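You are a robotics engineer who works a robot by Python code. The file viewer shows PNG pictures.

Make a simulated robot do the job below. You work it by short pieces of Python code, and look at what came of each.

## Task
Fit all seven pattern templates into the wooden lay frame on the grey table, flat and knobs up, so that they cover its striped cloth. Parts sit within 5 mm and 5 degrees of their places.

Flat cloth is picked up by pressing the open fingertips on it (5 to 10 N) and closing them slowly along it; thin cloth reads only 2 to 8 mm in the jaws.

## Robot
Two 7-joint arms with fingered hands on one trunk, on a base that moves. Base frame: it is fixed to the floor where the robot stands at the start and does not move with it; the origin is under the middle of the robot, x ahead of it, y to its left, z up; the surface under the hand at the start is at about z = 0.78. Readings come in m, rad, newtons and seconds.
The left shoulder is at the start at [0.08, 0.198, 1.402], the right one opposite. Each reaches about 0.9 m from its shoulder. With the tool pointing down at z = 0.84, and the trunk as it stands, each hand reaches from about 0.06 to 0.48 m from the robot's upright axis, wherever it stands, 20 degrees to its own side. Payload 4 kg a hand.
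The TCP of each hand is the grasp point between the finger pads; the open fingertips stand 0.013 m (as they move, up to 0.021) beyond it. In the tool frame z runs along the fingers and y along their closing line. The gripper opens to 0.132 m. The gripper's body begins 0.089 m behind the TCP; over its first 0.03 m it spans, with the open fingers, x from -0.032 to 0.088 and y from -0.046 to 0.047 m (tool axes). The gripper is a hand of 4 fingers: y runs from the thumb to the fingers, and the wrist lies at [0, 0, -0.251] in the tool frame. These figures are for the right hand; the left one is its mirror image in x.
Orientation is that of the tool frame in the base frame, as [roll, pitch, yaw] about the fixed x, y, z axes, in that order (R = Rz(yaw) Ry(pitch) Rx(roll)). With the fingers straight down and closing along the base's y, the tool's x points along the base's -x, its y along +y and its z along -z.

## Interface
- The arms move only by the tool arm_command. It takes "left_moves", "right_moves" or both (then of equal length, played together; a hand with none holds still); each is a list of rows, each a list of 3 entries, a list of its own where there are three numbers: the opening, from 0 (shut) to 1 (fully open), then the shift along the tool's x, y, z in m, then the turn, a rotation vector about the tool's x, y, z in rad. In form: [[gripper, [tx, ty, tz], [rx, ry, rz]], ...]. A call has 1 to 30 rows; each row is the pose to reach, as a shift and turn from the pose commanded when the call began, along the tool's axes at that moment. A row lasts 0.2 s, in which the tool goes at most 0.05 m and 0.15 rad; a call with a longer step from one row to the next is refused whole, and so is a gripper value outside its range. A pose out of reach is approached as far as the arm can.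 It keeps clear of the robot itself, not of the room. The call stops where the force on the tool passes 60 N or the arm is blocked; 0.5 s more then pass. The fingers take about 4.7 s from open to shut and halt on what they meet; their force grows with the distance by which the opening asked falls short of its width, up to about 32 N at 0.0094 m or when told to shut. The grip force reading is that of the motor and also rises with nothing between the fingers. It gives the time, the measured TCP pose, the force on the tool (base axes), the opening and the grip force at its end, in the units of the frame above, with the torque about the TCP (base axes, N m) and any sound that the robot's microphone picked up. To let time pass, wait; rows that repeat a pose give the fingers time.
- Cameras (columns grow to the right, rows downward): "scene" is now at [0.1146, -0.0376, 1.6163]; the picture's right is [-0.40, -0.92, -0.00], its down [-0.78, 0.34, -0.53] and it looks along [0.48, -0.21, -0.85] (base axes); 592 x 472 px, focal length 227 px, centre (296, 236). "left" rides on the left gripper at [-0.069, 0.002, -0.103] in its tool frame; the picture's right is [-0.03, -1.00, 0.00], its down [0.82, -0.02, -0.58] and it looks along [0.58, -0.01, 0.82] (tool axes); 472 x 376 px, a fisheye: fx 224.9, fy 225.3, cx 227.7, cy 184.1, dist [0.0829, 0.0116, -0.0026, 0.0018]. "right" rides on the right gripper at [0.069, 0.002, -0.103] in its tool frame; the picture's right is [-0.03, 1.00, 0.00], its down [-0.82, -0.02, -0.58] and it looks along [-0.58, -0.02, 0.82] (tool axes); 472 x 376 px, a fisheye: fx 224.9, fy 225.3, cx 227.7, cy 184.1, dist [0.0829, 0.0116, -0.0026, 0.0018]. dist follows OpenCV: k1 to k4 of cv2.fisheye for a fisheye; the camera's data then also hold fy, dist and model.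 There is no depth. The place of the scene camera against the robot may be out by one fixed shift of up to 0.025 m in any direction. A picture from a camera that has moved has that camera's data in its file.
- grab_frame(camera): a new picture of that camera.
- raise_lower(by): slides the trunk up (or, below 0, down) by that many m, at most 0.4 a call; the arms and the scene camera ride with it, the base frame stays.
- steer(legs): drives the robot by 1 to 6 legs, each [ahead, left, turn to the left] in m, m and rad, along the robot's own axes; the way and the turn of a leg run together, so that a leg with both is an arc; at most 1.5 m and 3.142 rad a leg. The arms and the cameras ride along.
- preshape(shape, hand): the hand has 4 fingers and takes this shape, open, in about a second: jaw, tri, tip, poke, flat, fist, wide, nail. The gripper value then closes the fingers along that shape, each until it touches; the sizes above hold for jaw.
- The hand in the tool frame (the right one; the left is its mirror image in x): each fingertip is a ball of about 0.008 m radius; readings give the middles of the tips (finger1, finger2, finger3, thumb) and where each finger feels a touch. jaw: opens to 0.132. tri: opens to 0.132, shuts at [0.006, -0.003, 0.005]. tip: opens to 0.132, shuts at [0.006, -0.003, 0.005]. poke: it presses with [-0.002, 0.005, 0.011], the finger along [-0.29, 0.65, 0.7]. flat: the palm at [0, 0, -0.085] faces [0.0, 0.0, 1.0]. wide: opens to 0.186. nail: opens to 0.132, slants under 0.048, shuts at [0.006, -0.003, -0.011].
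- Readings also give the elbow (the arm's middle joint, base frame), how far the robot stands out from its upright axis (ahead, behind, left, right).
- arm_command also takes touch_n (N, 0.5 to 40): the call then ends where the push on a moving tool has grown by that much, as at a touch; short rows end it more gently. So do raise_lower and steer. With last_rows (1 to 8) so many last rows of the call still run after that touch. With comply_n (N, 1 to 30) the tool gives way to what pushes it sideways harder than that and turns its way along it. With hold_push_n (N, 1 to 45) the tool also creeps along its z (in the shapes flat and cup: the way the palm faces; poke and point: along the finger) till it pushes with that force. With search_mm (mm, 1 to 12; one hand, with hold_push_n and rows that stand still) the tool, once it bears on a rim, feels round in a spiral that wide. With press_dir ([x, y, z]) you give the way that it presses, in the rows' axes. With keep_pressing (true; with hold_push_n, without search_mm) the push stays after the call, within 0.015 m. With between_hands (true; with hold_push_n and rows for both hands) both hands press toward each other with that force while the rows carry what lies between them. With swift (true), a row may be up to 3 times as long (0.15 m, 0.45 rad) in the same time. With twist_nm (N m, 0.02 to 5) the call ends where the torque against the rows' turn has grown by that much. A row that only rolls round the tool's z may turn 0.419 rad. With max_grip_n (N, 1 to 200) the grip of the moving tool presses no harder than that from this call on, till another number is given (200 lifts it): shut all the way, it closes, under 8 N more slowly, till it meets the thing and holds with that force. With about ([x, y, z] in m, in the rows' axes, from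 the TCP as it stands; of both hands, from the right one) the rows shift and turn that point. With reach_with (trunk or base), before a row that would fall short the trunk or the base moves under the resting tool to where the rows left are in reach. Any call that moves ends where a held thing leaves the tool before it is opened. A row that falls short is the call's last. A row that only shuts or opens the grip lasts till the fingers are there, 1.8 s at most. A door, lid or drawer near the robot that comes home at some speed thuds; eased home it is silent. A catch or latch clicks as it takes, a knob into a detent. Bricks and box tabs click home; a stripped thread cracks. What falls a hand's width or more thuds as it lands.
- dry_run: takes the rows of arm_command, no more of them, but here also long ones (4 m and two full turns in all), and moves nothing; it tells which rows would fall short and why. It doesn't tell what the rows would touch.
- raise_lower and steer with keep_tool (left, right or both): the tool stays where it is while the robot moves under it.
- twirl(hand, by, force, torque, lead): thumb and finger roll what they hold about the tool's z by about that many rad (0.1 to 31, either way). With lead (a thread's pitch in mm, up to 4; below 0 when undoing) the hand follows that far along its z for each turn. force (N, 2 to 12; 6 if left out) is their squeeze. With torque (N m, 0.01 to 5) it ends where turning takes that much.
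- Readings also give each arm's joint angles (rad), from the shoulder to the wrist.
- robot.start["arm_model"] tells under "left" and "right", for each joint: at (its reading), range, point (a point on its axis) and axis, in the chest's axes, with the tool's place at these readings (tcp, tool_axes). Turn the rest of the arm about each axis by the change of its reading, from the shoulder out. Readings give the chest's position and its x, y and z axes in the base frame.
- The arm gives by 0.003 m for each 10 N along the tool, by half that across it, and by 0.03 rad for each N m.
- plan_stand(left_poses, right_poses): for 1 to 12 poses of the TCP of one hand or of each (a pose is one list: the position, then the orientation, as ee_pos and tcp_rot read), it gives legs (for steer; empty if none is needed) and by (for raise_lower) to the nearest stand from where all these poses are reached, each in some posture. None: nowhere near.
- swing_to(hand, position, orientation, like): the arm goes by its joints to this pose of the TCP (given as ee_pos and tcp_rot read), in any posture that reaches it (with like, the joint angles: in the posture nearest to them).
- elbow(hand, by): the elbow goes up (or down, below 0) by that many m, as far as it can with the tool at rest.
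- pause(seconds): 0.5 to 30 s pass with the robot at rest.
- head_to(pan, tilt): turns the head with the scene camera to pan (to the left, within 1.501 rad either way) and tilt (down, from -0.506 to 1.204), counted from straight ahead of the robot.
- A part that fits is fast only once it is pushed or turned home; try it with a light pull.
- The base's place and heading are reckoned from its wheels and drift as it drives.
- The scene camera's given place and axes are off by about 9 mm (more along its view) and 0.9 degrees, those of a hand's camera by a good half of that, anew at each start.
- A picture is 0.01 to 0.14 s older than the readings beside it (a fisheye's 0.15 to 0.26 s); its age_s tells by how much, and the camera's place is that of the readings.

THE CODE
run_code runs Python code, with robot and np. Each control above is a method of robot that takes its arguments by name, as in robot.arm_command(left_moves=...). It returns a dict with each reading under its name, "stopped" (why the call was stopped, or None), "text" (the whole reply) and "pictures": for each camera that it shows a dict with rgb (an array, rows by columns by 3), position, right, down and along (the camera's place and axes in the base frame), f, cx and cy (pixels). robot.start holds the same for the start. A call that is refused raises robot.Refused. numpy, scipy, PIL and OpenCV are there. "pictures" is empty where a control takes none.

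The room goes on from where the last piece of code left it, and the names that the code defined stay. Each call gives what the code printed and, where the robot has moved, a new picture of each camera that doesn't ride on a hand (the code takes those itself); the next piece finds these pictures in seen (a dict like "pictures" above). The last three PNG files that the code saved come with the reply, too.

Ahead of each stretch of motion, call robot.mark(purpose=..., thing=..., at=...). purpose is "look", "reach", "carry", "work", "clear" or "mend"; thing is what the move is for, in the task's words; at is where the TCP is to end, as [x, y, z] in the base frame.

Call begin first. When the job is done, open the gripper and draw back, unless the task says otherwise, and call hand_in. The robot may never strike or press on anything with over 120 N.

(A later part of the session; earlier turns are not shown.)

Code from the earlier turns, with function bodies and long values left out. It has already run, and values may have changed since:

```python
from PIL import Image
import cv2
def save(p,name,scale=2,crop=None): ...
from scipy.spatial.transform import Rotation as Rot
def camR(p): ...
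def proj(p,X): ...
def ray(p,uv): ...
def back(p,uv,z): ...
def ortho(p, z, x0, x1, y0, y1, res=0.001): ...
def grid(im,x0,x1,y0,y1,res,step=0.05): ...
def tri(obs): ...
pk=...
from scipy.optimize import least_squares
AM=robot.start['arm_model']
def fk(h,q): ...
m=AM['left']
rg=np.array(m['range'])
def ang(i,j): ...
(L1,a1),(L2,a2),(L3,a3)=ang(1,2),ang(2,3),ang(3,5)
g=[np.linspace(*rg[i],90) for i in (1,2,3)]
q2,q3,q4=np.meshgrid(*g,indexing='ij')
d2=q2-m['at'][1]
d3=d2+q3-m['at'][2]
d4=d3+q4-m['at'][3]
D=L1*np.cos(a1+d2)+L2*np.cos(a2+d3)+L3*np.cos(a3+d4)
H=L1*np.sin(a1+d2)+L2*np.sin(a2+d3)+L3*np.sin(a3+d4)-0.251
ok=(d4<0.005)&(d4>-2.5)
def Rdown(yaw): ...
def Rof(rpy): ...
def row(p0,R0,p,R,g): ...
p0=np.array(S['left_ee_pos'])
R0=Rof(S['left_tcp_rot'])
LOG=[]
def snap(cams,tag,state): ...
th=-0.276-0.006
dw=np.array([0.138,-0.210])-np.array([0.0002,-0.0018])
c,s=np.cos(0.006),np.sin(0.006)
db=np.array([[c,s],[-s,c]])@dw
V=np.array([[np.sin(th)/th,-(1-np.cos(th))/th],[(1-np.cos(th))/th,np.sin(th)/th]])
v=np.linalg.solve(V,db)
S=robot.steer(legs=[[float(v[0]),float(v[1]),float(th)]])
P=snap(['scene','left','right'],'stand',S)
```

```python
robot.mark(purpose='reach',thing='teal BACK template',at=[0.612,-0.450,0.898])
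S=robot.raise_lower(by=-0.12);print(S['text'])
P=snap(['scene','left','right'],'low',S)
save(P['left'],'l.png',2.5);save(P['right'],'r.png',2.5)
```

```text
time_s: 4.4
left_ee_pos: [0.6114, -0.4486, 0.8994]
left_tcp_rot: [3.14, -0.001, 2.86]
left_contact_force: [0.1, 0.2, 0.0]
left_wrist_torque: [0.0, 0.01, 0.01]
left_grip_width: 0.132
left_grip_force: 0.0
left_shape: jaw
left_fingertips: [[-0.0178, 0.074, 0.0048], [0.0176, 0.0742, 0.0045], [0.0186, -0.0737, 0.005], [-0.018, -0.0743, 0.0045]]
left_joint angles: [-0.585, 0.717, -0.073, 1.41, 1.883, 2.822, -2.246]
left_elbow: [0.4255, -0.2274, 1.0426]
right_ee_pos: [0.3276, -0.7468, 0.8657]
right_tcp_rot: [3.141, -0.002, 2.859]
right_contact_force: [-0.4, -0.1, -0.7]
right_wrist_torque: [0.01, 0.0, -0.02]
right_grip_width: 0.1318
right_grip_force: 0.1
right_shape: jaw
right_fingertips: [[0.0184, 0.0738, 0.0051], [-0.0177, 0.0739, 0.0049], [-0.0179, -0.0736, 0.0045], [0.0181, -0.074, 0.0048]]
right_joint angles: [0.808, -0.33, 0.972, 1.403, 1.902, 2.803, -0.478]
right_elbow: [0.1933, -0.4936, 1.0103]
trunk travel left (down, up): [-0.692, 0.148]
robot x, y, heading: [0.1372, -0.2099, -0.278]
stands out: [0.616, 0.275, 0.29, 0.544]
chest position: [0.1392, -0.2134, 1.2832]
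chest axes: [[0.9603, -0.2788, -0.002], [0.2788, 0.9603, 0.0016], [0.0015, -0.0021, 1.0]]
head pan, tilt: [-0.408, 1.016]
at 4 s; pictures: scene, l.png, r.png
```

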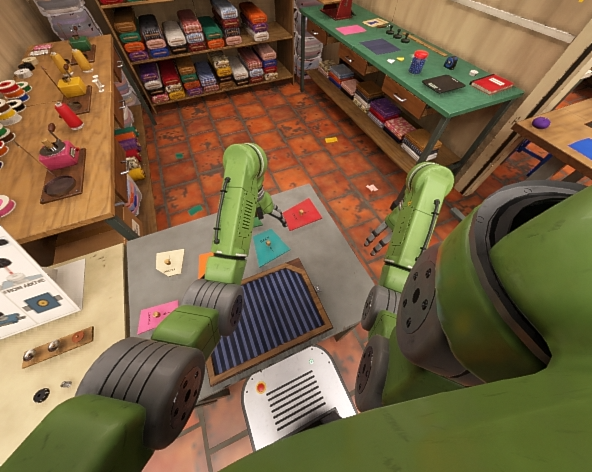

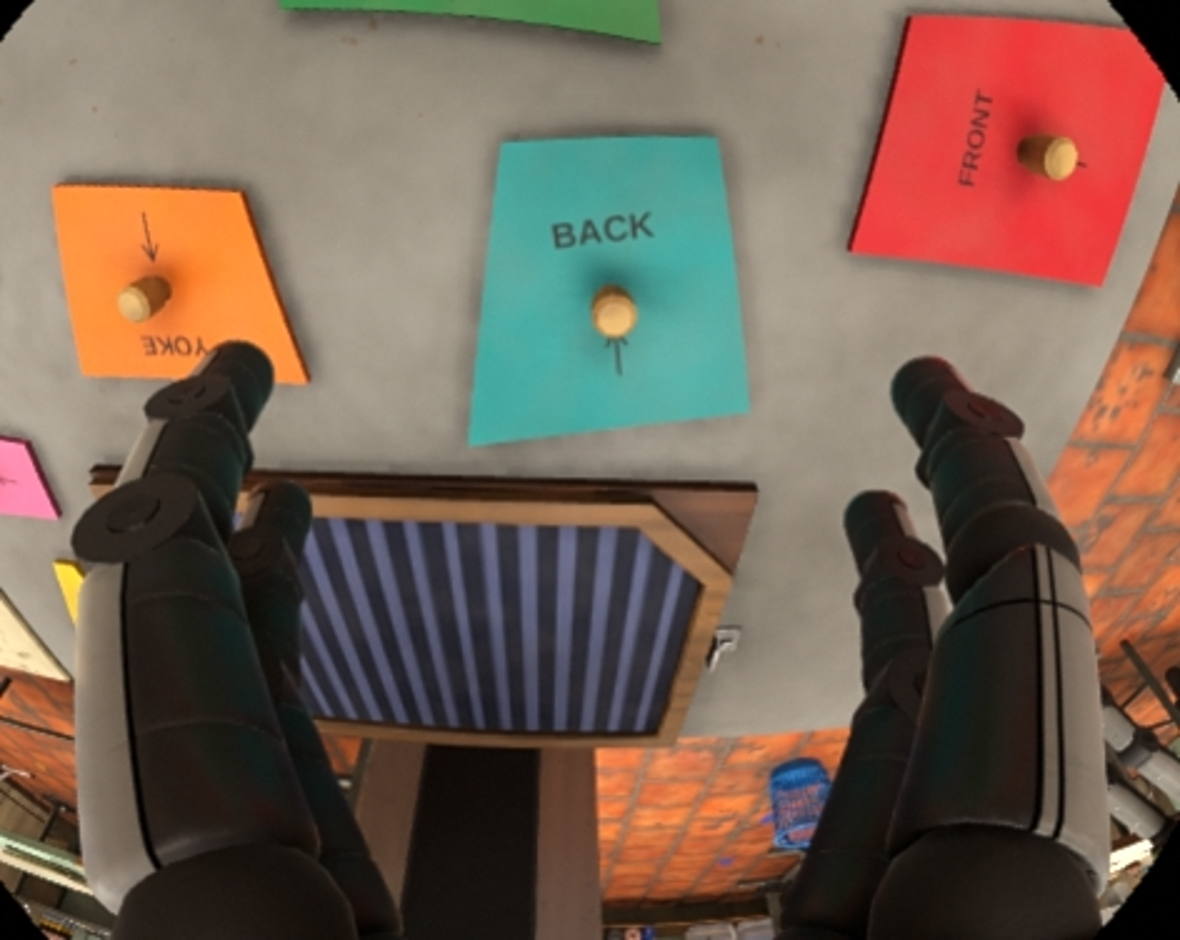

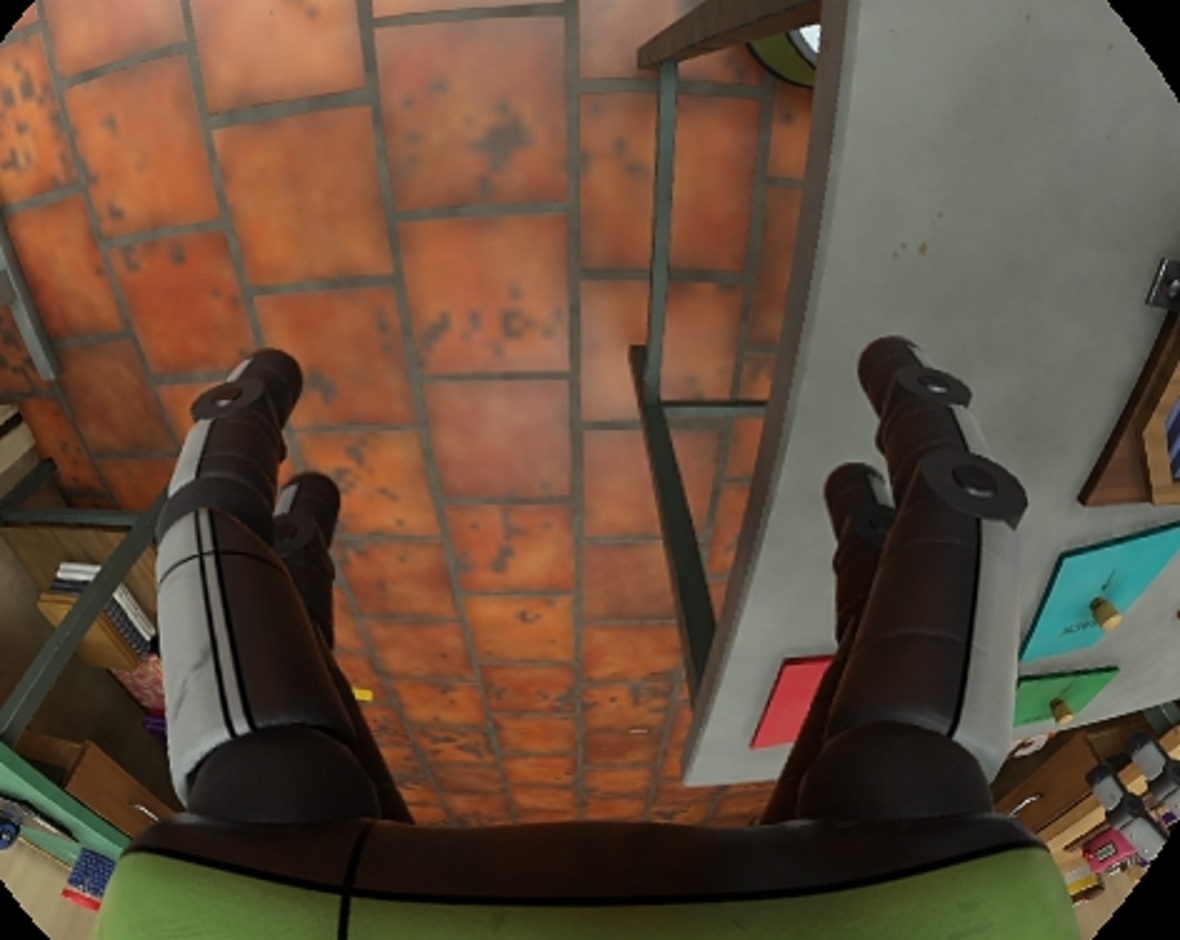

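```python
TH=-0.278
RT=Rot.from_euler('z',TH-np.pi/2).as_matrix()   # table axes (u right, v ahead, z) in base
def t2b(X): return np.asarray(X,float)@RT.T
def b2t(X): return np.asarray(X,float)@RT
# vertex names: 0=BL,1=BR,2=TR,3=TL as lying now seen from the robot (CCW)
C={1:{'yellow3':(504,186),'yellow2':(537,197),'yellow1':(511,401),'yellow0':(391,351),'yellowK':(479,298),'pink0':(382,71),'pink1':(586,131),'pink2':(633,33),'pinkK':(506,39),'orange0':(789,11),'orange1':(964,126),'teal3':(1118,63),'teal0':(1015,219),'teal1':(1125,269),'tealK':(1134,175),'F4':(726,138),'F0':(598,448),'F3':(1058,319),'F2':(1057,384)},
2:{'teal1':(524,530),'teal0':(688,541),'teal3':(619,635),'teal2':(531,627),'tealK':(589,607),'green1':(549,651),'green0':(672,676),'green3':(648,711),'green2':(545,696),'greenK':(605,701),'orange1':(750,583),'orange2':(723,640),'orange3':(797,662),'orangeK':(792,641),'red0':(472,586),'red3':(452,647),'redK':(380,626),'yellow1':(1112,374),'yellow0':(1153,414),'yellow3':(1042,514),'yellow2':(1031,510),'yellowK':(1098,468),'F1':(652,143),'F0':(1084,334),'F3':(608,485),'F2':(567,423)},
4:{'teal3':(526,127),'teal2':(666,122),'teal1':(698,315),'teal0':(498,339),'tealK':(599,239),'red3':(793,38),'red2':(1004,35),'red1':(966,222),'red0':(762,196),'redK':(905,126),'orange3':(200,147),'orange2':(348,155),'orange1':(382,293),'orange0':(203,291),'orangeK':(265,230),'cream3':(15,78),'cream2':(127,80),'cream1':(126,228),'cream0':(81,228),'cream4':(28,171),'creamK':(53,162),'pink3':(35,343),'pink2':(140,350),'pink0':(52,417),'pinkK':(78,394),'green0':(382,36),'green1':(628,63),'F3':(620,404),'F2':(671,457),'F1':(644,612)},
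7:{'teal3':(502,142),'teal2':(717,136),'teal1':(750,411),'teal0':(468,446),'tealK':(614,317),'red3':(910,15),'red1':(1102,287),'red0':(851,250),'redK':(1059,158),'orange3':(52,186),'orange2':(242,192),'orange1':(306,384),'orange0':(83,376),'orangeK':(135,305),'green0':(279,8),'green1':(661,44),'F3':(638,527),'F2':(704,585),'F1':(657,734)},
5:{'red1':(742,532),'red2':(723,626),'redK':(817,589),'teal0':(1093,422),'orange1':(1130,453),'orange2':(1098,524),'orangeK':(1160,504),'F1':(1105,48),'F2':(1029,322),'F3':(1049,378)},
8:{'red1':(785,662),'red2':(752,748),'teal1':(1064,556),'teal2':(1023,660),'tealK':(1110,621),'green0':(1118,670),'greenK':(1064,716)}}
C={i:{k:(np.array(v)+0.5)/2.5-0.5 for k,v in d.items()} for i,d in C.items()}
def rv(v): return cv2.Rodrigues(np.asarray(v,float))[0]
def corr(p,mount,odo=None,dp=None):
    R=camR(p);pos=p['position']+R@mount[:3];R=R@rv(mount[3:6])
    if odo is not None:
        Ro=rv([0,0,odo[2]]);pos=Ro@pos+[odo[0],odo[1],0];R=Ro@R
    if dp is not None: pos=pos+dp[:3];R=rv(dp[3:])@R
    q=dict(p);pos=b2t(pos);R=RT.T@R;q.update(position=pos,right=R[:,0],down=R[:,1],along=R[:,2]);return q
names=sorted({k for d in C.values() for k in d})
def zi(n): return 1 if n.endswith('K') else 2 if n[0]=='F' else 0
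z0=[0.788,0.81,0.803]
init=[np.mean([b2t(back(LOG[i],C[i][n],z0[zi(n)])[0])[:2] for i in C if n in C[i]],0) for n in names]
def res(x):
    M={'left':x[0:6],'right':x[6:12]};odo=x[12:15];z=x[15:18];X=x[18:].reshape(-1,2);r=[]
    for i,d in C.items():
        q=corr(LOG[i],M[LOG[i]['cam']],odo if i<3 else None)
        pts=np.array([[*X[names.index(n)],z[zi(n)]] for n in d]);r.append(((proj(q,pts)-np.array(list(d.values())))/0.5).ravel())
    for m in M.values(): r+=[m[:3]/0.004,m[3:]/0.007]
    r.append(odo/[0.005,0.005,0.01]);return np.concatenate(r)
sol=least_squares(res,np.r_[np.zeros(15),z0,np.ravel(init)],loss='soft_l1',x_scale=0.001);x=sol.x
sd=np.sqrt(np.diag(np.linalg.inv(sol.jac.T@sol.jac)))
print(np.std(sol.fun),x[:18],sd[:18])
PT={n:x[18:].reshape(-1,2)[i] for i,n in enumerate(names)}
def desc(V):
    V=np.array(V);E=np.roll(V,-1,0)-V;a=np.degrees(np.arctan2(E[:,1],E[:,0]));return 'len',np.round(np.hypot(*E.T)*1000,1),'dir',np.round(a,1),'int',np.round((180-(a-np.roll(a,1)))%360,1)
for k in list(pk)+['F']:
    V=[PT[k+str(i)] for i in range(5) if k+str(i) in PT];print(k,PT.get(k+'K'),*desc(V))
x_pt=x.copy()
```

```text
0.9712356088560108 [-0.0037 -0.0082  0.0036 -0.0132  0.002   0.0037 -0.0057  0.0005 -0.0075 -0.0072 -0.002  -0.0027  0.0021  0.0001 -0.0034  0.7867  0.8047  0.7955] [0.0052 0.0082 0.0041 0.0019 0.0033 0.0043 0.0053 0.0035 0.0083 0.0032 0.0035 0.0043 0.0023 0.0022 0.0018 0.0069 0.0069 0.0069]
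yellow [-0.0936  0.4784] len [ 85.9 134.6  19.3 129.2] dir [  -9.3   98.   176.8 -111.2] int [ 78.1  72.7 101.2 108. ]
pink [-0.1135  0.6165] len [115.   57.4 106.8  70.3] dir [  -1.6   82.3  172.1 -103.9] int [77.8 96.1 90.1 96. ]
cream [-0.059   0.7824] len [39.7 93.9 93.4 61.1 56.5] dir [ -7.4  72.8 167.1 -99.5 -53.1] int [134.3  99.9  85.7  86.5 133.7]
orange [0.084  0.7211] len [127.2  84.4  95.   94. ] dir [  -3.6   97.5  170.5 -103.7] int [ 79.9  78.8 107.   94.2]
green [0.2221 0.8482] len [129.6  83.6 114.3  70.2] dir [ -7.5  99.7 177.6 -90.2] int [ 97.3  72.8 102.1  87.8]
teal [0.2762 0.7102] len [126.7 116.5  75.  128.3] dir [   8.9  105.3 -176.1  -98.8] int [ 72.4  83.6 101.4 102.6]
red [0.4413 0.7882] len [140.6 114.9 133.9  89. ] dir [   0.6   91.6 -168.1  -94. ] int [ 85.3  89.   79.7 105.9]
F None len [325.  171.   57.6 285.2 212.4] dir [ -0.9  89.2 133.6 179.  -90.6] int [ 90.3  89.8 135.6 134.6  89.6]
at 4 s; pictures: none, as the robot has not moved
```

```python
def tool(p):
    h=p['cam'];return np.array(p['S'][h+'_ee_pos']),Rof(p['S'][h+'_tcp_rot'])
def sphere_outline(q,c,r,n=40):
    d=c-q['position'];L=np.linalg.norm(d);d/=L;a=np.cross(d,[0.3,0.5,0.1]);a/=np.linalg.norm(a);b=np.cross(d,a);t=np.linspace(0,2*np.pi,n)
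    return proj(q,c+(np.outer(np.cos(t),a)+np.outer(np.sin(t),b))*r/np.sqrt(1-(r/L)**2))
def up(p,s): return cv2.resize(np.array(p['rgb']).astype(np.uint8),None,fx=s,fy=s,interpolation=cv2.INTER_CUBIC)
def pl(im,uv,s,col,closed=False): cv2.polylines(im,[np.round(((np.asarray(uv)+0.5)*s-0.5)*16).astype(np.int32)],closed,col,1,cv2.LINE_AA,4)
ims=[]
for i,m in ((7,x[0:6]),(8,x[6:12])):
    p=LOG[i];t,R=tool(p);im=(255*(up(p,4)/255.)**0.6).astype(np.uint8)
    print(R.T@(p['position']-t),R.T@camR(p))
    for mm,col in ((np.zeros(6),(0,255,0)),(m,(255,255,0))):
        q=corr(p,mm)
        for f in p['S'][p['cam']+'_fingertips']: pl(im,sphere_outline(q,b2t(t+R@np.array(f)),0.008),4,col)
    ims.append(np.hstack([im[500:950,200:650],im[500:950,1250:1700]]))
Image.fromarray(np.vstack(ims)).save('a.png')
```

```text
[-0.0688  0.0022 -0.1041] [[-0.0244  0.8167  0.5765]
 [-0.9997 -0.0193 -0.015 ]
 [-0.0011 -0.5767  0.8169]]
[ 0.0688  0.0014 -0.1013] [[-0.0254 -0.8162 -0.5772]
 [ 0.9997 -0.0208 -0.0145]
 [-0.0001 -0.5773  0.8165]]
at 4 s; pictures: a.png
```

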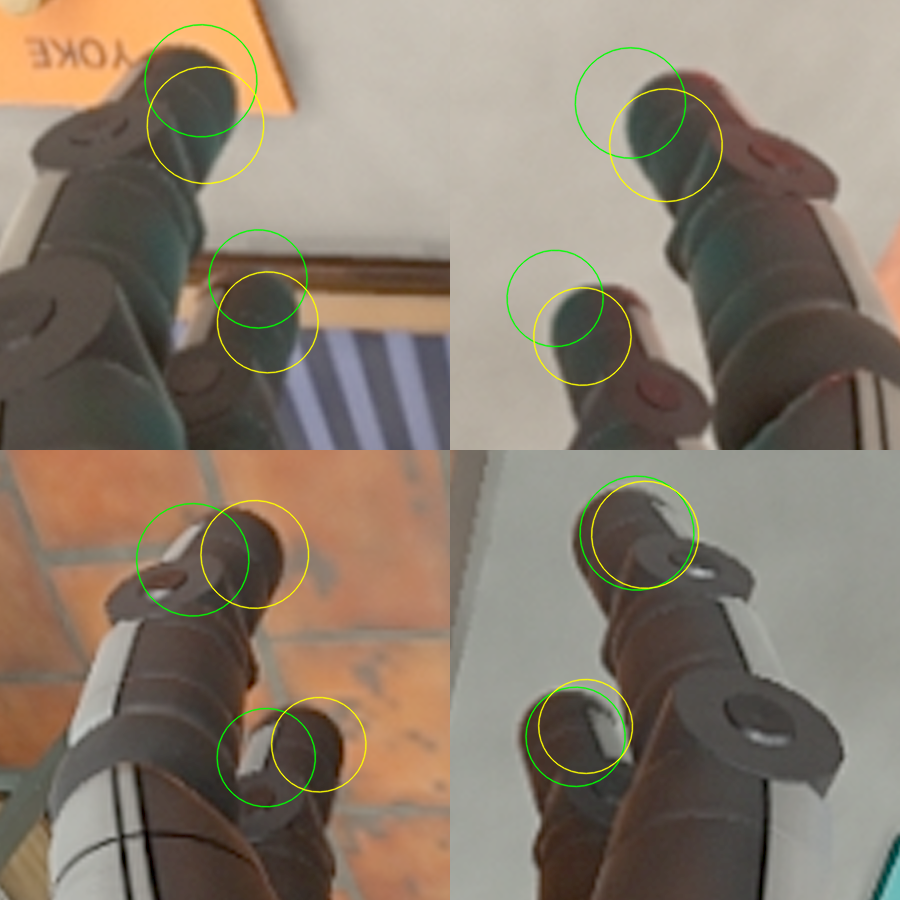

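```python
a=np.array(LOG[7]['rgb'])
print(a[110,286:302]);print(a[70,340:356]);print(a[105,100:116])
def nn(a,s): return cv2.resize(a.astype(np.uint8),None,fx=s,fy=s,interpolation=cv2.INTER_NEAREST)
Image.fromarray(np.vstack([np.hstack([nn(a[30:110,330:440],6),nn(a[180:260,220:330],6)]),np.hstack([nn(np.array(LOG[8]['rgb'])[215:295,362:472],6),nn(a[70:150,15:125],6)])])).save('a.png')
```

```text
[[ 80 175 165]
 [ 82 177 167]
 [ 80 175 165]
 [ 81 175 166]
 [ 83 176 166]
 [ 82 174 164]
 [ 85 173 162]
 [ 97 170 159]
 [113 157 146]
 [130 143 131]
 [143 139 126]
 [148 140 126]
 [150 141 127]
 [153 144 130]
 [155 146 132]
 [159 149 135]]
[[141 131 119]
 [136 126 115]
 [127 118 107]
 [118 110  99]
 [112 104  93]
 [110  96  87]
 [ 97  68  61]
 [ 79  22  18]
 [127  30  29]
 [199  66  65]
 [227  72  71]
 [232  68  67]
 [233  70  67]
 [231  68  65]
 [231  69  66]
 [233  71  68]]
[[255 149  61]
 [254 149  60]
 [255 151  61]
 [255 152  64]
 [253 150  70]
 [203 109  45]
 [134  58  14]
 [117  64  36]
 [121  90  73]
 [115  98  85]
 [116 105  92]
 [119 109  97]
 [125 116 103]
 [134 124 111]
 [141 131 118]
 [148 137 123]]
at 4 s; pictures: a.png
```

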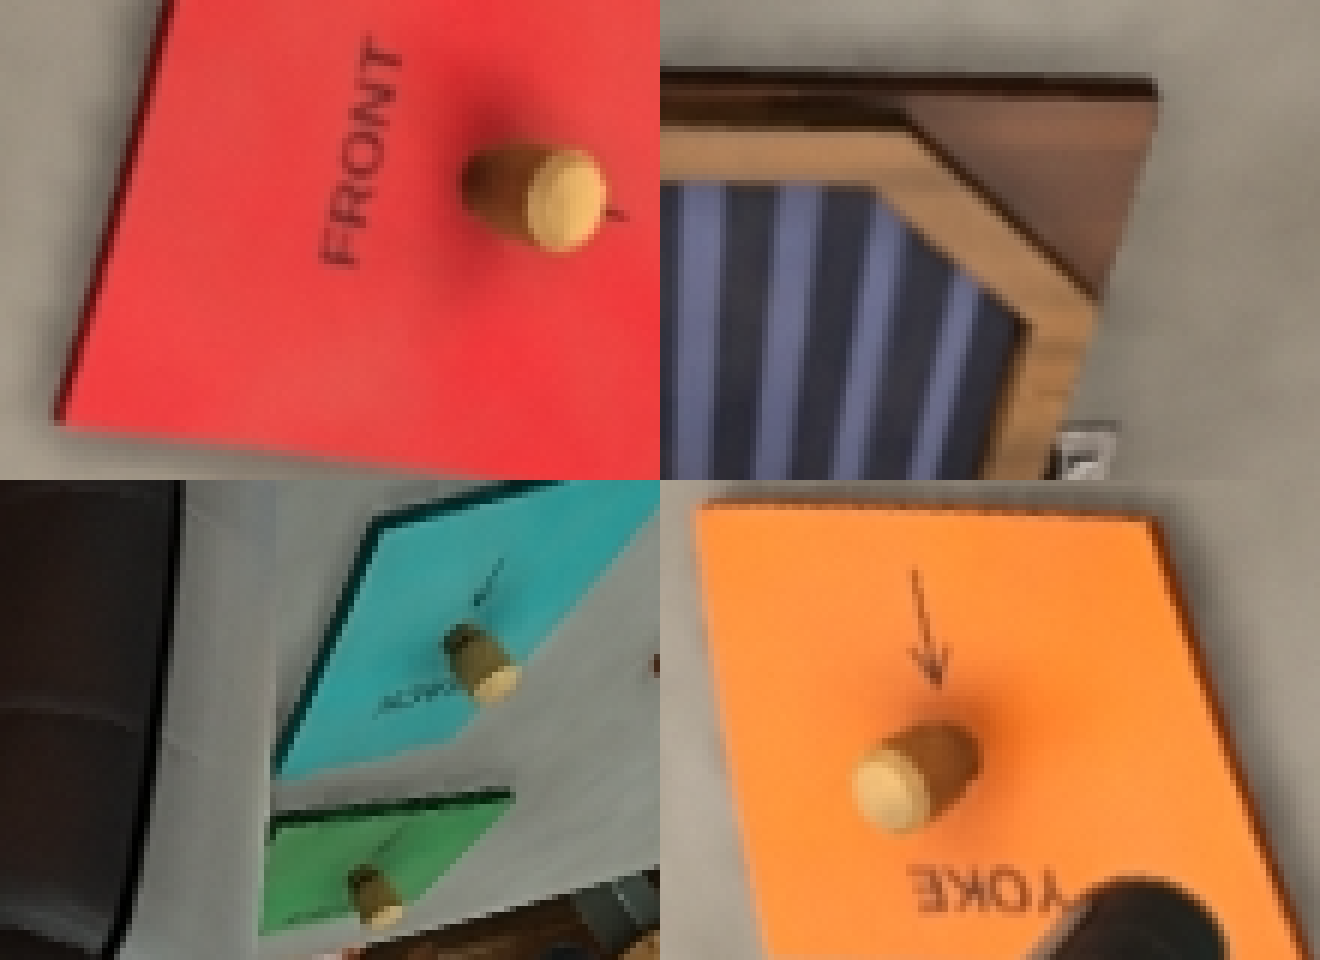

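```python
from scipy.ndimage import map_coordinates,gaussian_filter1d
NAMES=list(pk)
X={};PRI={}
def addp(k,v,sig=None,mean=None):
    X[k]=np.atleast_1d(np.array(v,float)).ravel().copy()
    if sig is not None: PRI[k]=(X[k].copy() if mean is None else np.array(mean,float),np.ones_like(X[k])*sig)
    else: PRI.pop(k,None)
for h,m in (('left',x_pt[0:6]),('right',x_pt[6:12])):
    addp('m_'+h,m,[0.004]*3+[0.008]*3,np.zeros(6));addp('k_'+h,[0,0,0],[0.002,0.5/225,0.5/225]);addp('b_'+h,[0,0],0.15/225)
addp('odo',x_pt[12:15],[0.005,0.005,0.01],np.zeros(3))
addp('zp',x_pt[15]);addp('hk',x_pt[16]-x_pt[15]);addp('zr',x_pt[17]);addp('zf',0.793,0.01)
NV={k:5 if k=='cream' else 4 for k in NAMES}
for k in NAMES:
    V=np.array([PT[k+str(i)]-PT[k+'K'] for i in range(NV[k])]);addp('s_'+k,V,0.01);addp('t_'+k,[*PT[k+'K'],0],[1,1,1e-5])
addp('frame',[*PT['F0'],np.radians(-0.9),0.325,0.212,0.040,0.041])
def R2(a): return np.array([[np.cos(a),-np.sin(a)],[np.sin(a),np.cos(a)]])
def floc(X):
    W,H,cu,cv=X['frame'][3:];return np.array([[0,0],[W,0],[W,H-cv],[W-cu,H],[0,H]])
def f2t(V): return np.asarray(V)@R2(X['frame'][2]).T+X['frame'][:2]
def t2f(V): return (np.asarray(V)-X['frame'][:2])@R2(X['frame'][2])
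MOUNT={}
for h,i in (('left',1),('right',2)):
    MOUNT[h]=(np.array([-0.0692 if h=='left' else 0.0692,0.0016,-0.103]),Rot.from_matrix([tool(LOG[j])[1].T@camR(LOG[j]) for j in (i,i+3,i+6)]).mean().as_matrix())
IM={}
def addim(i,poses):
    p=LOG[i];R=camR(p);h=p['cam'];Rt=R@MOUNT[h][1].T
    IM[i]=dict(h=h,R=R,pos=np.array(p['position']),Rt=Rt,tcp=p['position']-Rt@MOUNT[h][0],poses=dict(poses),edges={},pts=[],tips=[])
    addp('d_%d'%i,np.zeros(6),[0.0005]*3+[0.0015]*3)
def place(i,X,pos,R):
    if i<3:
        o=X['odo'];Ro=rv([0,0,o[2]]);pos=Ro@pos+[o[0],o[1],0];R=Ro@R
    return b2t(pos),RT.T@R
def toolpose(i,X=X):
    I=IM[i];d=X['d_%d'%i];Rd=rv(d[3:]);return place(i,X,I['pos']+d[:3]+Rd@(I['tcp']-I['pos']),Rd@I['Rt'])
def campose(i,X=X):
    I=IM[i];m=X['m_'+I['h']];d=X['d_%d'%i];R=rv(d[3:])@I['R']
    return place(i,X,I['pos']+d[:3]+R@m[:3],R@rv(m[3:]))
def cam(i,X=X):
    pos,R=campose(i,X);q=dict(LOG[i]);k=X['k_'+IM[i]['h']]
    q.update(position=pos,right=R[:,0],down=R[:,1],along=R[:,2],f=q['f']*(1+k[0]),fy=q['fy']*(1+k[0]),cx=q['cx']+k[1]*225,cy=q['cy']+k[2]*225);return q
def objpose(i,k,X=X):
    key=IM[i]['poses'][k];v=X[key]
    if key[0]=='h':
        t,R=toolpose(i,X);return t+R@v[:3],R@np.diag([1,-1,-1.])@rv([v[3],v[4],0])@rv([0,0,v[5]])
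    if key[0]=='g': return v[:3],rv([v[3],v[4],0])@rv([0,0,v[5]])
    return np.array([v[0],v[1],X['zp'][0] if key[0]=='t' else X['zf'][0]]),rv([0,0,v[2]])
def verts(i,k,X=X):
    if k=='F':
        V=floc(X)@R2(X['frame'][2]).T+X['frame'][:2];return np.c_[V,np.full(5,X['zr'][0])]
    t,R=objpose(i,k,X);V=X['s_'+k].reshape(-1,2);return np.c_[V,np.zeros(len(V))]@R.T+t
def deps(i):
    I=IM[i];h=I['h'];d=['m_'+h,'k_'+h,'b_'+h,'d_%d'%i,'zp','zf','zr','hk','frame']+(['odo'] if i<3 else [])
    for k in set(list(I['edges'])+[a for a,_ in I['pts']]):
        if k!='F': d+=['s_'+k,I['poses'][k]]
    return d
def imres(i,X,split=False):
    I=IM[i];q=cam(i,X);out={};b=X['b_'+I['h']]
    if I['edges']:
        allE=np.vstack(list(I['edges'].values()));D=ray(q,allE[:,1:3]);o=0
    for k,E in I['edges'].items():
        V=verts(i,k,X)-q['position'];N=np.cross(V,np.roll(V,-1,0));N/=np.linalg.norm(N,axis=1,keepdims=True)
        d=D[o:o+len(E)];o+=len(E)
        out[k]=(np.sum(d*N[E[:,0].astype(int)],1)-b[E[:,4].astype(int)])*235/E[:,3]
    for k,uv in I['pts']:
        t,R=objpose(i,k,X);out[k+'K']=(proj(q,t+R[:,2]*X['hk'][0])-uv)/0.5
    if I['tips']:
        t,R=toolpose(i,X);out['tips']=np.concatenate([(proj(q,t+R@f)-uv)/0.9 for f,uv in I['tips']])
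    return out if split else (np.concatenate(list(out.values())) if out else np.zeros(0))
def ray(p,uv):
    uv=np.asarray(uv,float).reshape(-1,2)
    x=(uv[:,0]-p['cx'])/p['f']; y=(uv[:,1]-p['cy'])/p.get('fy',p['f'])
    if p.get('model')=='fisheye':
        td=np.hypot(x,y); th=td/(1+0.075*td**2); k=p['dist']
        for _ in range(4):
            t2=th*th
            th=th-(th*(1+t2*(k[0]+t2*(k[1]+t2*(k[2]+t2*k[3]))))-td)/(1+t2*(3*k[0]+t2*(5*k[1]+t2*(7*k[2]+9*t2*k[3]))))
        s=np.sin(th)/np.maximum(td,1e-9);d=np.stack([x*s,y*s,np.cos(th)],-1)
    else:
        d=np.stack([x,y,np.ones_like(x)],-1); d/=np.linalg.norm(d,axis=1,keepdims=True)
    return d@camR(p).T
SD={}
def solve(ids=None,free=None,it=4):
    ids=list(IM) if ids is None else ids
    keys=sorted({k for i in ids for k in deps(i) if free is None or k in free});off={};n=0
    for k in keys: off[k]=n;n+=len(X[k])
    for _ in range(it):
        A=np.eye(n)*1e-2;g=np.zeros(n);tot=[]
        for i in ids:
            r=imres(i,X);cols=[];J=[]
            if not len(r): continue
            for k in deps(i):
                if k not in off: continue
                for j in range(len(X[k])):
                    X[k][j]+=1e-6;J.append((imres(i,X)-r)/1e-6);X[k][j]-=1e-6;cols.append(off[k]+j)
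            J=np.array(J).T;w=1/(1+(r/1.5)**2);A[np.ix_(cols,cols)]+=J.T@(J*w[:,None]);g[cols]+=J.T@(w*r);tot.append(r)
        for k in keys:
            if k in PRI:
                m,s=PRI[k];ix=np.arange(off[k],off[k]+len(m));A[ix,ix]+=1/s**2;g[ix]+=(X[k]-m)/s**2
        dx=-np.linalg.solve(A,g)
        for k in keys: X[k]+=dx[off[k]:off[k]+len(X[k])]
    sd=np.sqrt(np.diag(np.linalg.inv(A)))
    for k in keys: SD[k]=sd[off[k]:off[k]+len(X[k])]
    tot=np.concatenate(tot);return len(tot),round(float(1.48*np.median(abs(tot))),3)
HUE={'yellow':(42,62,.5,1),'pink':(310,345,.25,.75),'cream':(25,100,.04,.35),'orange':(18,36,.62,1),'green':(105,150,.35,1),'teal':(165,195,.35,1),'red':(345,372,.5,1),'F':(22,44,.33,.75)}
def iscol(k,c):
    h,s,v=cv2.cvtColor(np.float32(np.clip(c,0,255)/255).reshape(1,1,3),cv2.COLOR_RGB2HSV)[0,0];a=HUE[k]
    return (a[0]<=h<=a[1] or a[0]<=h+360<=a[1]) and a[2]<=s<=a[3] and v>(0.62 if k=='cream' else 0.24)
def extract(i,objs=None,win=2.5):
    I=IM[i];q=cam(i);img=np.array(LOG[i]['rgb']).astype(float);Hh,Ww=img.shape[:2];ss=np.arange(-win-4.5,win+6.01,0.125)
    for k in (objs or ['F']+list(I['poses'])):
        V=verts(i,k);rows=[]
        for e in range(len(V)):
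            A,B=V[e],V[(e+1)%len(V)];tt=np.linspace(0,1,200);uv=proj(q,A+tt[:,None]*(B-A));L=np.r_[0,np.cumsum(np.hypot(*np.diff(uv,axis=0).T))]
            if L[-1]<9 or L[-1]>1500: continue
            n3=np.cross(B-A,[0,0,1]);n3/=np.linalg.norm(n3)
            if k=='F': n3=-n3
            nch=max(1,int((L[-1]-6)/6));bd=np.linspace(3,L[-1]-3,nch+1)
            for a,b in zip(bd[:-1],bd[1:]):
                t=np.interp(np.linspace(a,b,7),L,tt);Pw=A+t[:,None]*(B-A);c=proj(q,Pw);m=c[3]
                if not(6<m[0]<Ww-7 and 6<m[1]<Hh-7) or np.hypot(m[0]-q['cx'],m[1]-q['cy'])>268: continue
                dv=Pw[3]-q['position']
                if -dv[2]/np.linalg.norm(dv)<0.36: continue
                if I.get('mask') is not None and I['mask'][int(m[1]),int(m[0])]: continue
                tg=c[-1]-c[0];tg/=np.linalg.norm(tg);n=np.array([tg[1],-tg[0]])
                if n@(proj(q,Pw[3]+n3*0.001)-m)<0: n=-n
                G=c[:,None,:]+ss[None,:,None]*n
                pr=np.stack([map_coordinates(img[...,j],[G[...,1],G[...,0]],order=1,mode='nearest').mean(0) for j in range(3)],-1)
                Y=pr@[.299,.587,.114];Cc=pr-Y[:,None];at=lambda v,s0,s1:v[(ss>=s0)&(ss<=s1)].mean(0)
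                w=np.abs(ss)<=win;gY=-gaussian_filter1d(Y,4,order=1)*8;j=np.argmax(np.where(w,gY,-1e9));typ=0;g=gY
                if gY[j]<13:
                    ci=at(Cc,-win-3,-win-1)-at(Cc,win+1,win+3);ci/=np.linalg.norm(ci)+1e-9
                    g=-gaussian_filter1d(Cc@ci,7,order=1)*8;j=np.argmax(np.where(w,g,-1e9));typ=1
                    if g[j]<9: continue
                if abs(ss[j])>=win-0.1: continue
                s0=ss[j]+0.125*0.5*(g[j-1]-g[j+1])/(g[j-1]-2*g[j]+g[j+1]-1e-9)
                if not iscol(k,at(pr,s0-4,s0-2)): continue
                if k!='F' and iscol(k,at(pr,s0+3,s0+5)) and at(Y,s0+3,s0+5)>0.75*at(Y,s0-4,s0-2): continue
                rows.append([e,*(m+n*s0),0.35 if typ==0 else 0.55,typ])
        if len(rows)>=3: I['edges'][k]=np.array(rows)
        else: I['edges'].pop(k,None)
def show(i,name,s=2.5,crop=None,extra=None):
    I=IM[i];q=cam(i);im=up(LOG[i],s);rs=imres(i,X,True)
    for k in ['F']+list(I['poses']):
        V=verts(i,k)
        for uv in proj(q,V):
            if np.all(np.abs(uv)<2000): cv2.circle(im,tuple(np.round((uv+.5)*s-.5).astype(int).tolist()),3,(255,255,255),1)
        if k in I['edges']:
            for r_,E in zip(rs[k],I['edges'][k]): cv2.circle(im,tuple(np.round((E[1:3]+.5)*s-.5).astype(int).tolist()),1,(0,255,0) if abs(r_)<1.5 else (255,0,255),-1)
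    for V in (extra or []):
        V=np.array(V);pl(im,proj(q,np.vstack([np.linspace(V[j],V[(j+1)%len(V)],20) for j in range(len(V))])),s,(255,255,255))
    if crop: im=im[int(crop[1]*s):int(crop[3]*s),int(crop[0]*s):int(crop[2]*s)]
    Image.fromarray(im).save(name)
POSE={k:'t_'+k for k in NAMES}
for i in C:
    addim(i,POSE);IM[i]['pts']=[(n[:-1],uv) for n,uv in C[i].items() if n.endswith('K')]
    extract(i)
for i,uvs in ((7,[(381,601),(449,819),(1482,626),(1400,833)]),(8,[(430,611),(497,803),(1427,591),(1366,787)])):
    t,R=toolpose(i);q=cam(i);F=np.array([[a*0.018,b*0.074,0.005] for a in(1,-1) for b in (1,-1)]);pu=proj(q,t+F@R.T)
    for uv in uvs:
        uv=(np.array(uv)+.5)/4-.5;IM[i]['tips'].append((F[np.argmin(np.hypot(*(pu-uv).T))],uv))
import time;t0=time.time()
print(solve(it=12))
for i in IM: extract(i,win=2)
print(solve(it=8),time.time()-t0)
def rep(keys):
    for k in keys: print(k,np.round(X[k]*1000,2),'+-',np.round(SD.get(k,0)*1000,2))
rep(['m_left','m_right','k_left','k_right','b_left','b_right','odo','zp','zr','hk','frame']+['d_%d'%i for i in IM])
for k in NAMES: print(k,X['t_'+k],*desc(X['s_'+k].reshape(-1,2)))
print(imres(7,X,True)['tips'],imres(8,X,True)['tips'])
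show(4,'a.png');show(7,'b.png');show(2,'c.png')
```

```text
(962, 0.269)
(968, 0.266) 7.263792037963867
m_left [-3.85 -5.    8.8  -3.84  1.79  2.56] +- [0.43 0.37 0.51 2.25 2.25 1.81]
m_right [-2.11 -1.45 -5.13 -8.17 -2.97 -3.7 ] +- [0.46 0.4  0.59 2.32 2.28 1.71]
k_left [ 0.39 -0.46 -0.07] +- [1.46 2.03 1.92]
k_right [-0.75  0.18  0.36] +- [1.6  2.05 1.98]
b_left [0.01 0.22] +- [0.29 0.35]
b_right [-0.37  0.2 ] +- [0.27 0.35]
odo [ 1.35 -1.74 -2.26] +- [1.05 1.15 1.65]
zp [785.72] +- [0.6]
zr [793.29] +- [0.59]
hk [17.92] +- [0.39]
frame [  8.08 389.3  -13.39 324.11 213.58  40.6   41.21] +- [1.   1.11 2.31 0.57 0.43 0.54 0.55]
d_1 [ 0.08  0.12  0.14 -1.08 -1.1  -0.04] +- [0.46 0.46 0.41 1.19 1.21 1.27]
d_2 [-0.07 -0.14 -0.04 -0.83  0.33 -0.11] +- [0.46 0.46 0.42 1.11 1.19 1.22]
d_4 [-0.55  0.69 -0.52  0.98  0.68  0.1 ] +- [0.38 0.39 0.36 1.07 1.07 1.02]
d_7 [ 0.59 -0.67  0.17  0.4   0.17 -0.22] +- [0.38 0.37 0.34 1.05 1.07 1.02]
d_5 [-0.07  0.05 -0.25 -0.81  0.75  0.51] +- [0.45 0.44 0.43 1.13 1.14 1.14]
d_8 [ 0.02 -0.06  0.5   1.01 -1.55 -0.29] +- [0.46 0.45 0.44 1.2  1.22 1.2 ]
yellow [-0.0911  0.4765  0.    ] len [ 84.8 132.8  19.7 128.7] dir [  -8.6   97.9  176.1 -111. ] int [ 77.6  73.5 101.7 107.1]
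pink [-0.1113  0.6137  0.    ] len [114.9  57.3 107.3  69. ] dir [  -1.5   82.6  172.9 -103.2] int [78.3 95.9 89.8 96.1]
cream [-0.0583  0.7782  0.    ] len [39.7 93.2 94.7 61.8 55.6] dir [ -8.1  72.9 166.7 -97.8 -52.3] int [135.8  99.   86.2  84.5 134.6]
orange [0.0853 0.7179 0.    ] len [127.   84.1  94.6  92.9] dir [  -3.7   98.3  170.6 -103.2] int [ 80.5  78.  107.7  93.9]
green [0.2213 0.8451 0.    ] len [128.9  82.5 112.5  68.9] dir [ -7.5 100.1 177.7 -90.8] int [ 96.6  72.4 102.3  88.6]
teal [0.276  0.7075 0.    ] len [125.8 114.5  74.6 127.7] dir [   9.4  105.2 -176.4  -98.8] int [ 71.8  84.1 101.6 102.4]
red [ 0.4397  0.7849 -0.    ] len [138.7 113.5 132.1  89.5] dir [   1.1   91.  -168.2  -94.6] int [ 84.3  90.1  79.3 106.4]
[-0.1606  1.3232  0.0767 -0.9337  0.1262  0.9044  0.2011 -0.8563] [ 0.4193  0.2862 -0.1417 -1.0153 -0.1797  0.9035  0.2354 -0.5274]
at 4 s; pictures: a.png, b.png, c.png
```

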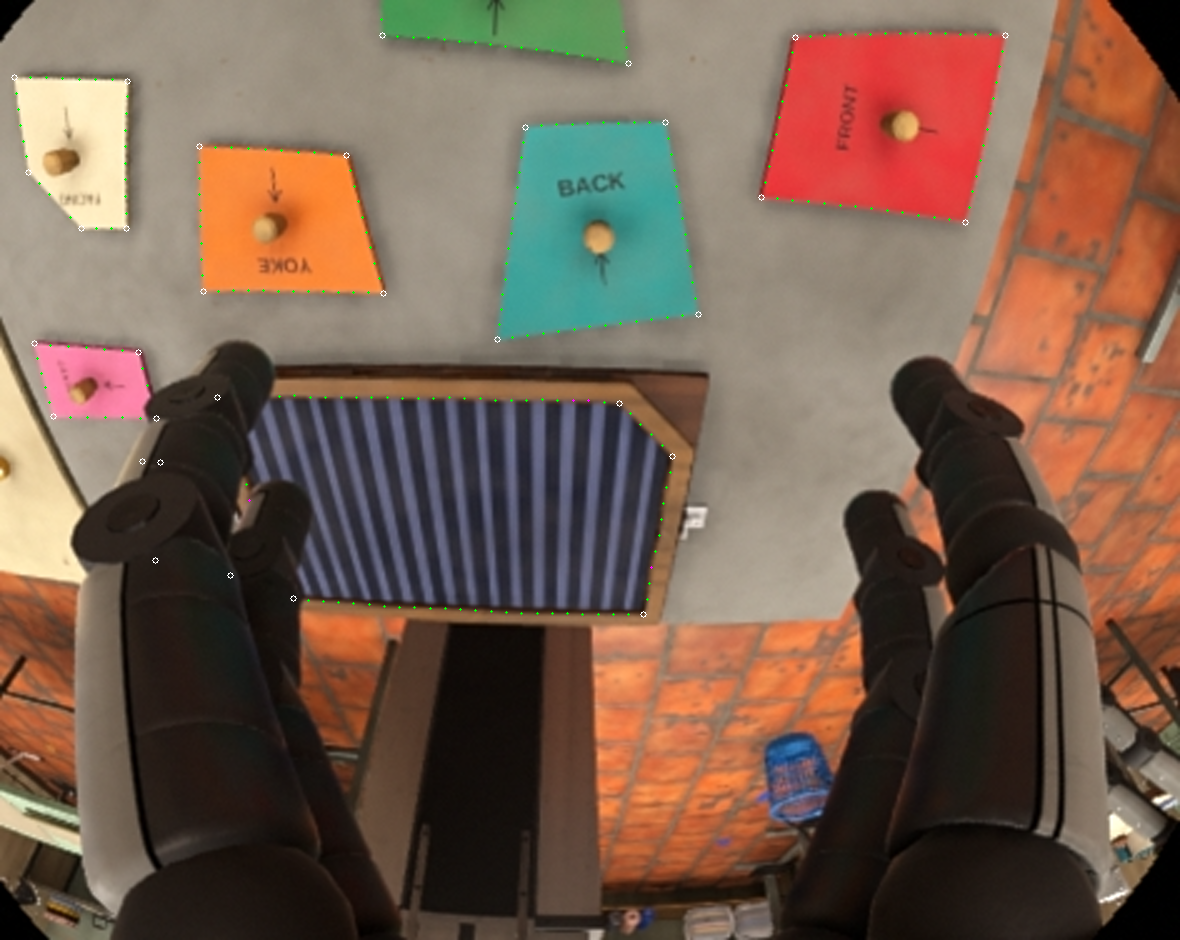

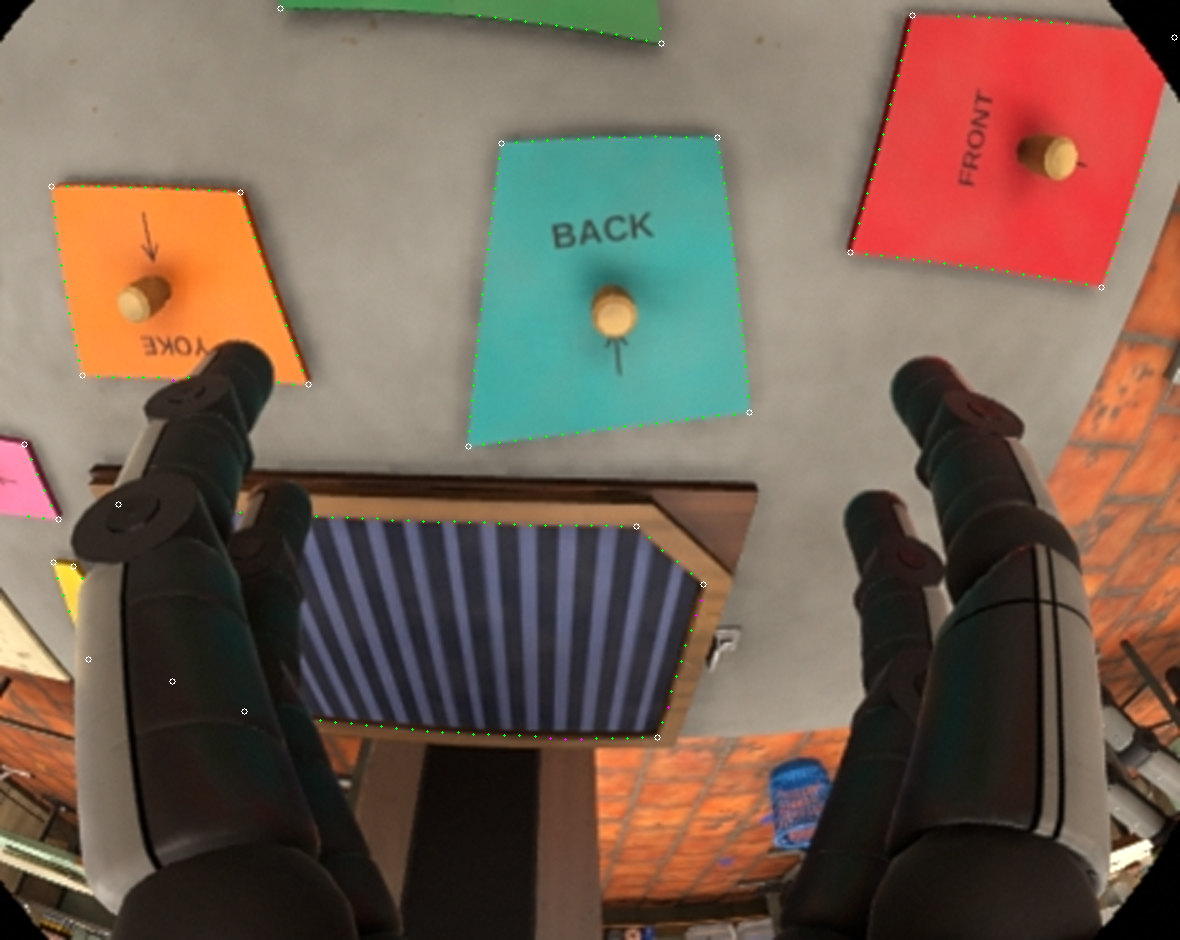

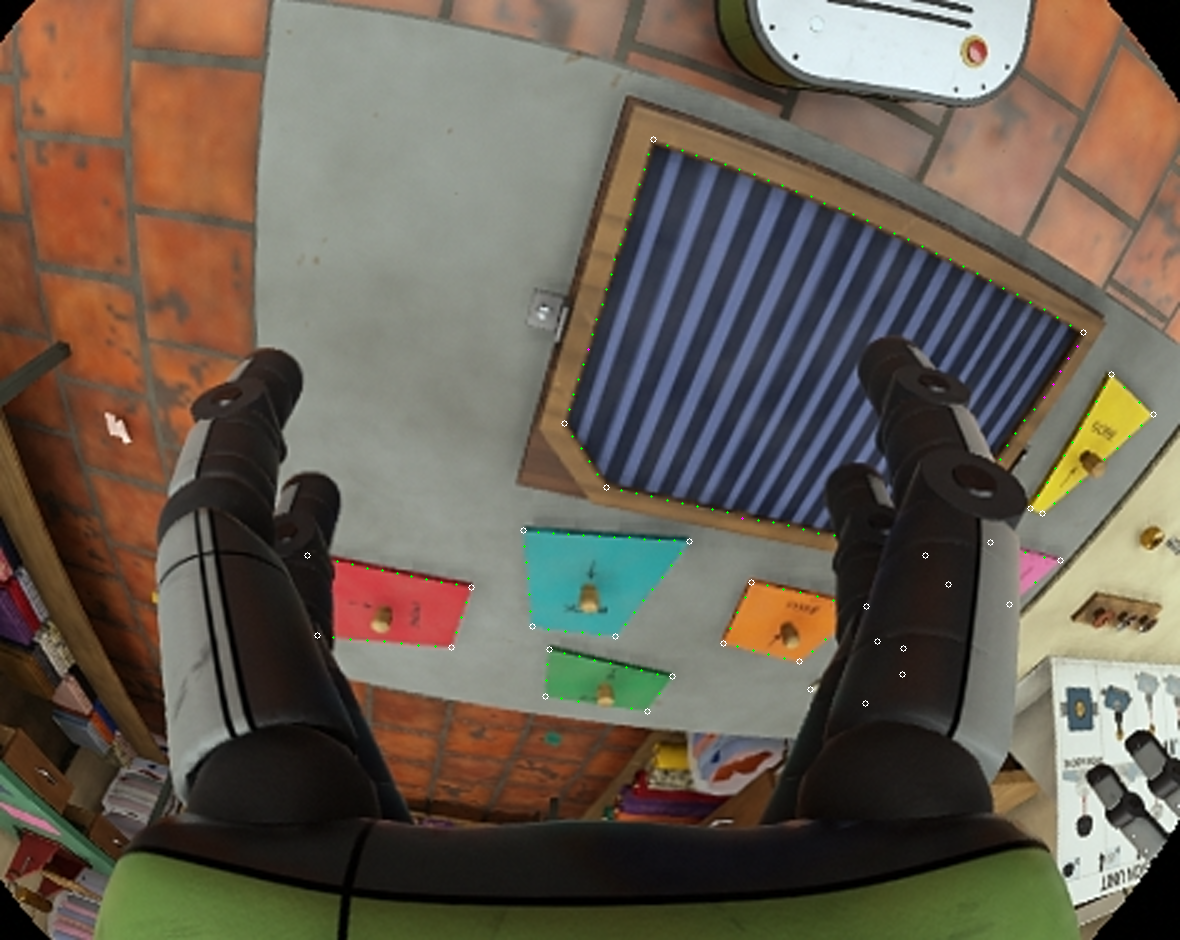

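```python
# (piece, edge, wall) and (piece, edge, piece, edge)
WALL=[('red',1,0),('red',0,4),('yellow',2,0),('teal',0,0),('pink',1,0),('pink',2,1),('green',3,4),('green',2,3),('orange',0,3),('cream',0,3),('cream',4,2),('cream',3,1)]
PAIR=[('red',2,'yellow',1),('yellow',3,'teal',3),('teal',1,'pink',0),('green',1,'orange',1),('orange',3,'cream',1),('red',3,'green',0),('yellow',0,'green',0),('yellow',0,'orange',2),('teal',2,'orange',2),('teal',2,'cream',2),('pink',3,'cream',2)]
LAY={'red':[0.052,0.066,-1.59],'yellow':[0.13,0.08,3.2],'teal':[0.21,0.056,-0.16],'pink':[0.29,0.058,-1.44],'green':[0.062,0.174,0.04],'orange':[0.18,0.17,3.2],'cream':[0.275,0.155,3.28]}
def poly(k,ps): return X['s_'+k].reshape(-1,2)@R2(ps[2]).T+np.array(ps[:2])
def edge(V,e):
    A,B=V[e],V[(e+1)%len(V)];t=(B-A)/np.linalg.norm(B-A);return A,B,t,np.array([t[1],-t[0]])
def gaps(L):
    out={};F=floc(X)
    for k,e,w in WALL:
        if k in L:
            A,B,_,_=edge(poly(k,L[k]),e);a,b,t,n=edge(F,w);out[(k,'wall%d'%w)]=np.array([(a-A)@n,(a-B)@n])
    for k,e,k2,e2 in PAIR:
        if k in L and k2 in L:
            A,B,t,n=edge(poly(k,L[k]),e);a,b,_,_=edge(poly(k2,L[k2]),e2);s=np.array([(b-A)@t,(a-A)@t]);d=np.array([(b-A)@n,(a-A)@n])
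            out[(k,k2)]=np.interp([max(0,s[0]),min((B-A)@t,s[1])],s,d)
    return out
def layout(verbose=True):
    def f(x):
        g=gaps({k:x[2+3*i:5+3*i] for i,k in enumerate(LAY)});return np.concatenate([v-x[0 if k[1].startswith('wall') else 1] for k,v in g.items()])*1000
    s=least_squares(f,np.r_[0.001,0.001,np.ravel(list(LAY.values()))])
    for i,k in enumerate(LAY): LAY[k]=s.x[2+3*i:5+3*i]
    print('wall gap, piece gap',s.x[:2]*1000,'rms',np.std(s.fun))
    if verbose:
        for k in LAY: print(k,np.round(LAY[k][:2]*1000,1),np.degrees(LAY[k][2]).round(2))
        for k,v in gaps(LAY).items(): print(k,np.round(v*1000,1))
layout()
COL={'red':(230,60,60),'yellow':(240,210,50),'teal':(70,175,170),'pink':(250,130,190),'green':(70,160,80),'orange':(255,140,50),'cream':(250,240,210)}
im=np.zeros((720,1050,3),np.uint8);tp=lambda V:np.round(np.c_[V[:,0]*3000+30,690-V[:,1]*3000]*16).astype(np.int32)
cv2.polylines(im,[tp(floc(X))],True,(200,150,90),1,cv2.LINE_AA,4)
for k in LAY: cv2.fillPoly(im,[tp(poly(k,LAY[k]))],COL[k],cv2.LINE_AA,4);cv2.circle(im,tuple(tp(LAY[k][None,:2])[0].tolist()),21*16,(120,80,30),-1,cv2.LINE_AA,4)
Image.fromarray(im).save('a.png')
for k in NAMES:
    m=cv2.moments(np.float32(X['s_'+k].reshape(-1,2)*1000));print(k,'centroid',round(m['m10']/m['m00'],1),round(m['m01']/m['m00'],1))
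# knob profile
ims=[]
for i,k in ((8,'teal'),(7,'red'),(7,'orange'),(2,'teal')):
    q=cam(i);t,R=objpose(i,k);d=t-q['position'];a=np.array([d[1],-d[0],0]);a/=np.linalg.norm(a)
    ss,zz=np.meshgrid(np.arange(-0.015,0.015,0.0001),np.arange(0.03,-0.01,-0.0001));uv=proj(q,t+ss[...,None]*a+zz[...,None]*[0,0,1]).astype(np.float32)
    o=cv2.remap(np.array(LOG[i]['rgb']).astype(np.uint8),uv[...,0],uv[...,1],cv2.INTER_CUBIC);o[::50,::50]=255;ims.append(o);print(np.degrees(np.arctan2(-d[2],np.hypot(*d[:2]))))
Image.fromarray(np.hstack(ims)).save('b.png')
```

```text
wall gap, piece gap [2.2054 1.0679] rms 0.2496719368492344
red [52.8 69.4] -91.12
yellow [130.2  64.3] 182.77
teal [208.4  60.2] -9.39
pink [290.8  57.4] -82.71
green [ 62.5 173. ] 1.84
orange [179.1 168.4] 183.64
cream [278.9 164.1] 187.54
('red', 'wall0') [2.6 2.4]
('red', 'wall4') [2.2 2.3]
('yellow', 'wall0') [2.1 1.8]
('teal', 'wall0') [2.3 2.3]
('pink', 'wall0') [2.1 2. ]
('pink', 'wall1') [2.1 2.4]
('green', 'wall4') [1.6 2.8]
('green', 'wall3') [3.  2.1]
('orange', 'wall3') [2.1 1.9]
('cream', 'wall3') [2.4 2. ]
('cream', 'wall2') [1.7 2.3]
('cream', 'wall1') [2.4 2.1]
('red', 'yellow') [1.  1.1]
('yellow', 'teal') [1.1 1.1]
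('teal', 'pink') [1.1 1.1]
('green', 'orange') [1.1 1. ]
('orange', 'cream') [1.1 1. ]
('red', 'green') [1.5 1.3]
('yellow', 'green') [1.2 1. ]
('yellow', 'orange') [0.8 0.8]
('teal', 'orange') [1.1 1.1]
('teal', 'cream') [1.1 1.1]
('pink', 'cream') [1.  0.8]
yellow centroid -1.8 -13.9
pink centroid -1.7 -0.6
cream centroid 3.7 5.7
orange centroid -1.0 -1.8
green centroid 1.4 -0.2
teal centroid -1.1 -4.2
red centroid 2.6 -0.2
22.911486363675852
48.88091347245109
48.49710013501992
41.55949624285992
at 4 s; pictures: a.png, b.png
```

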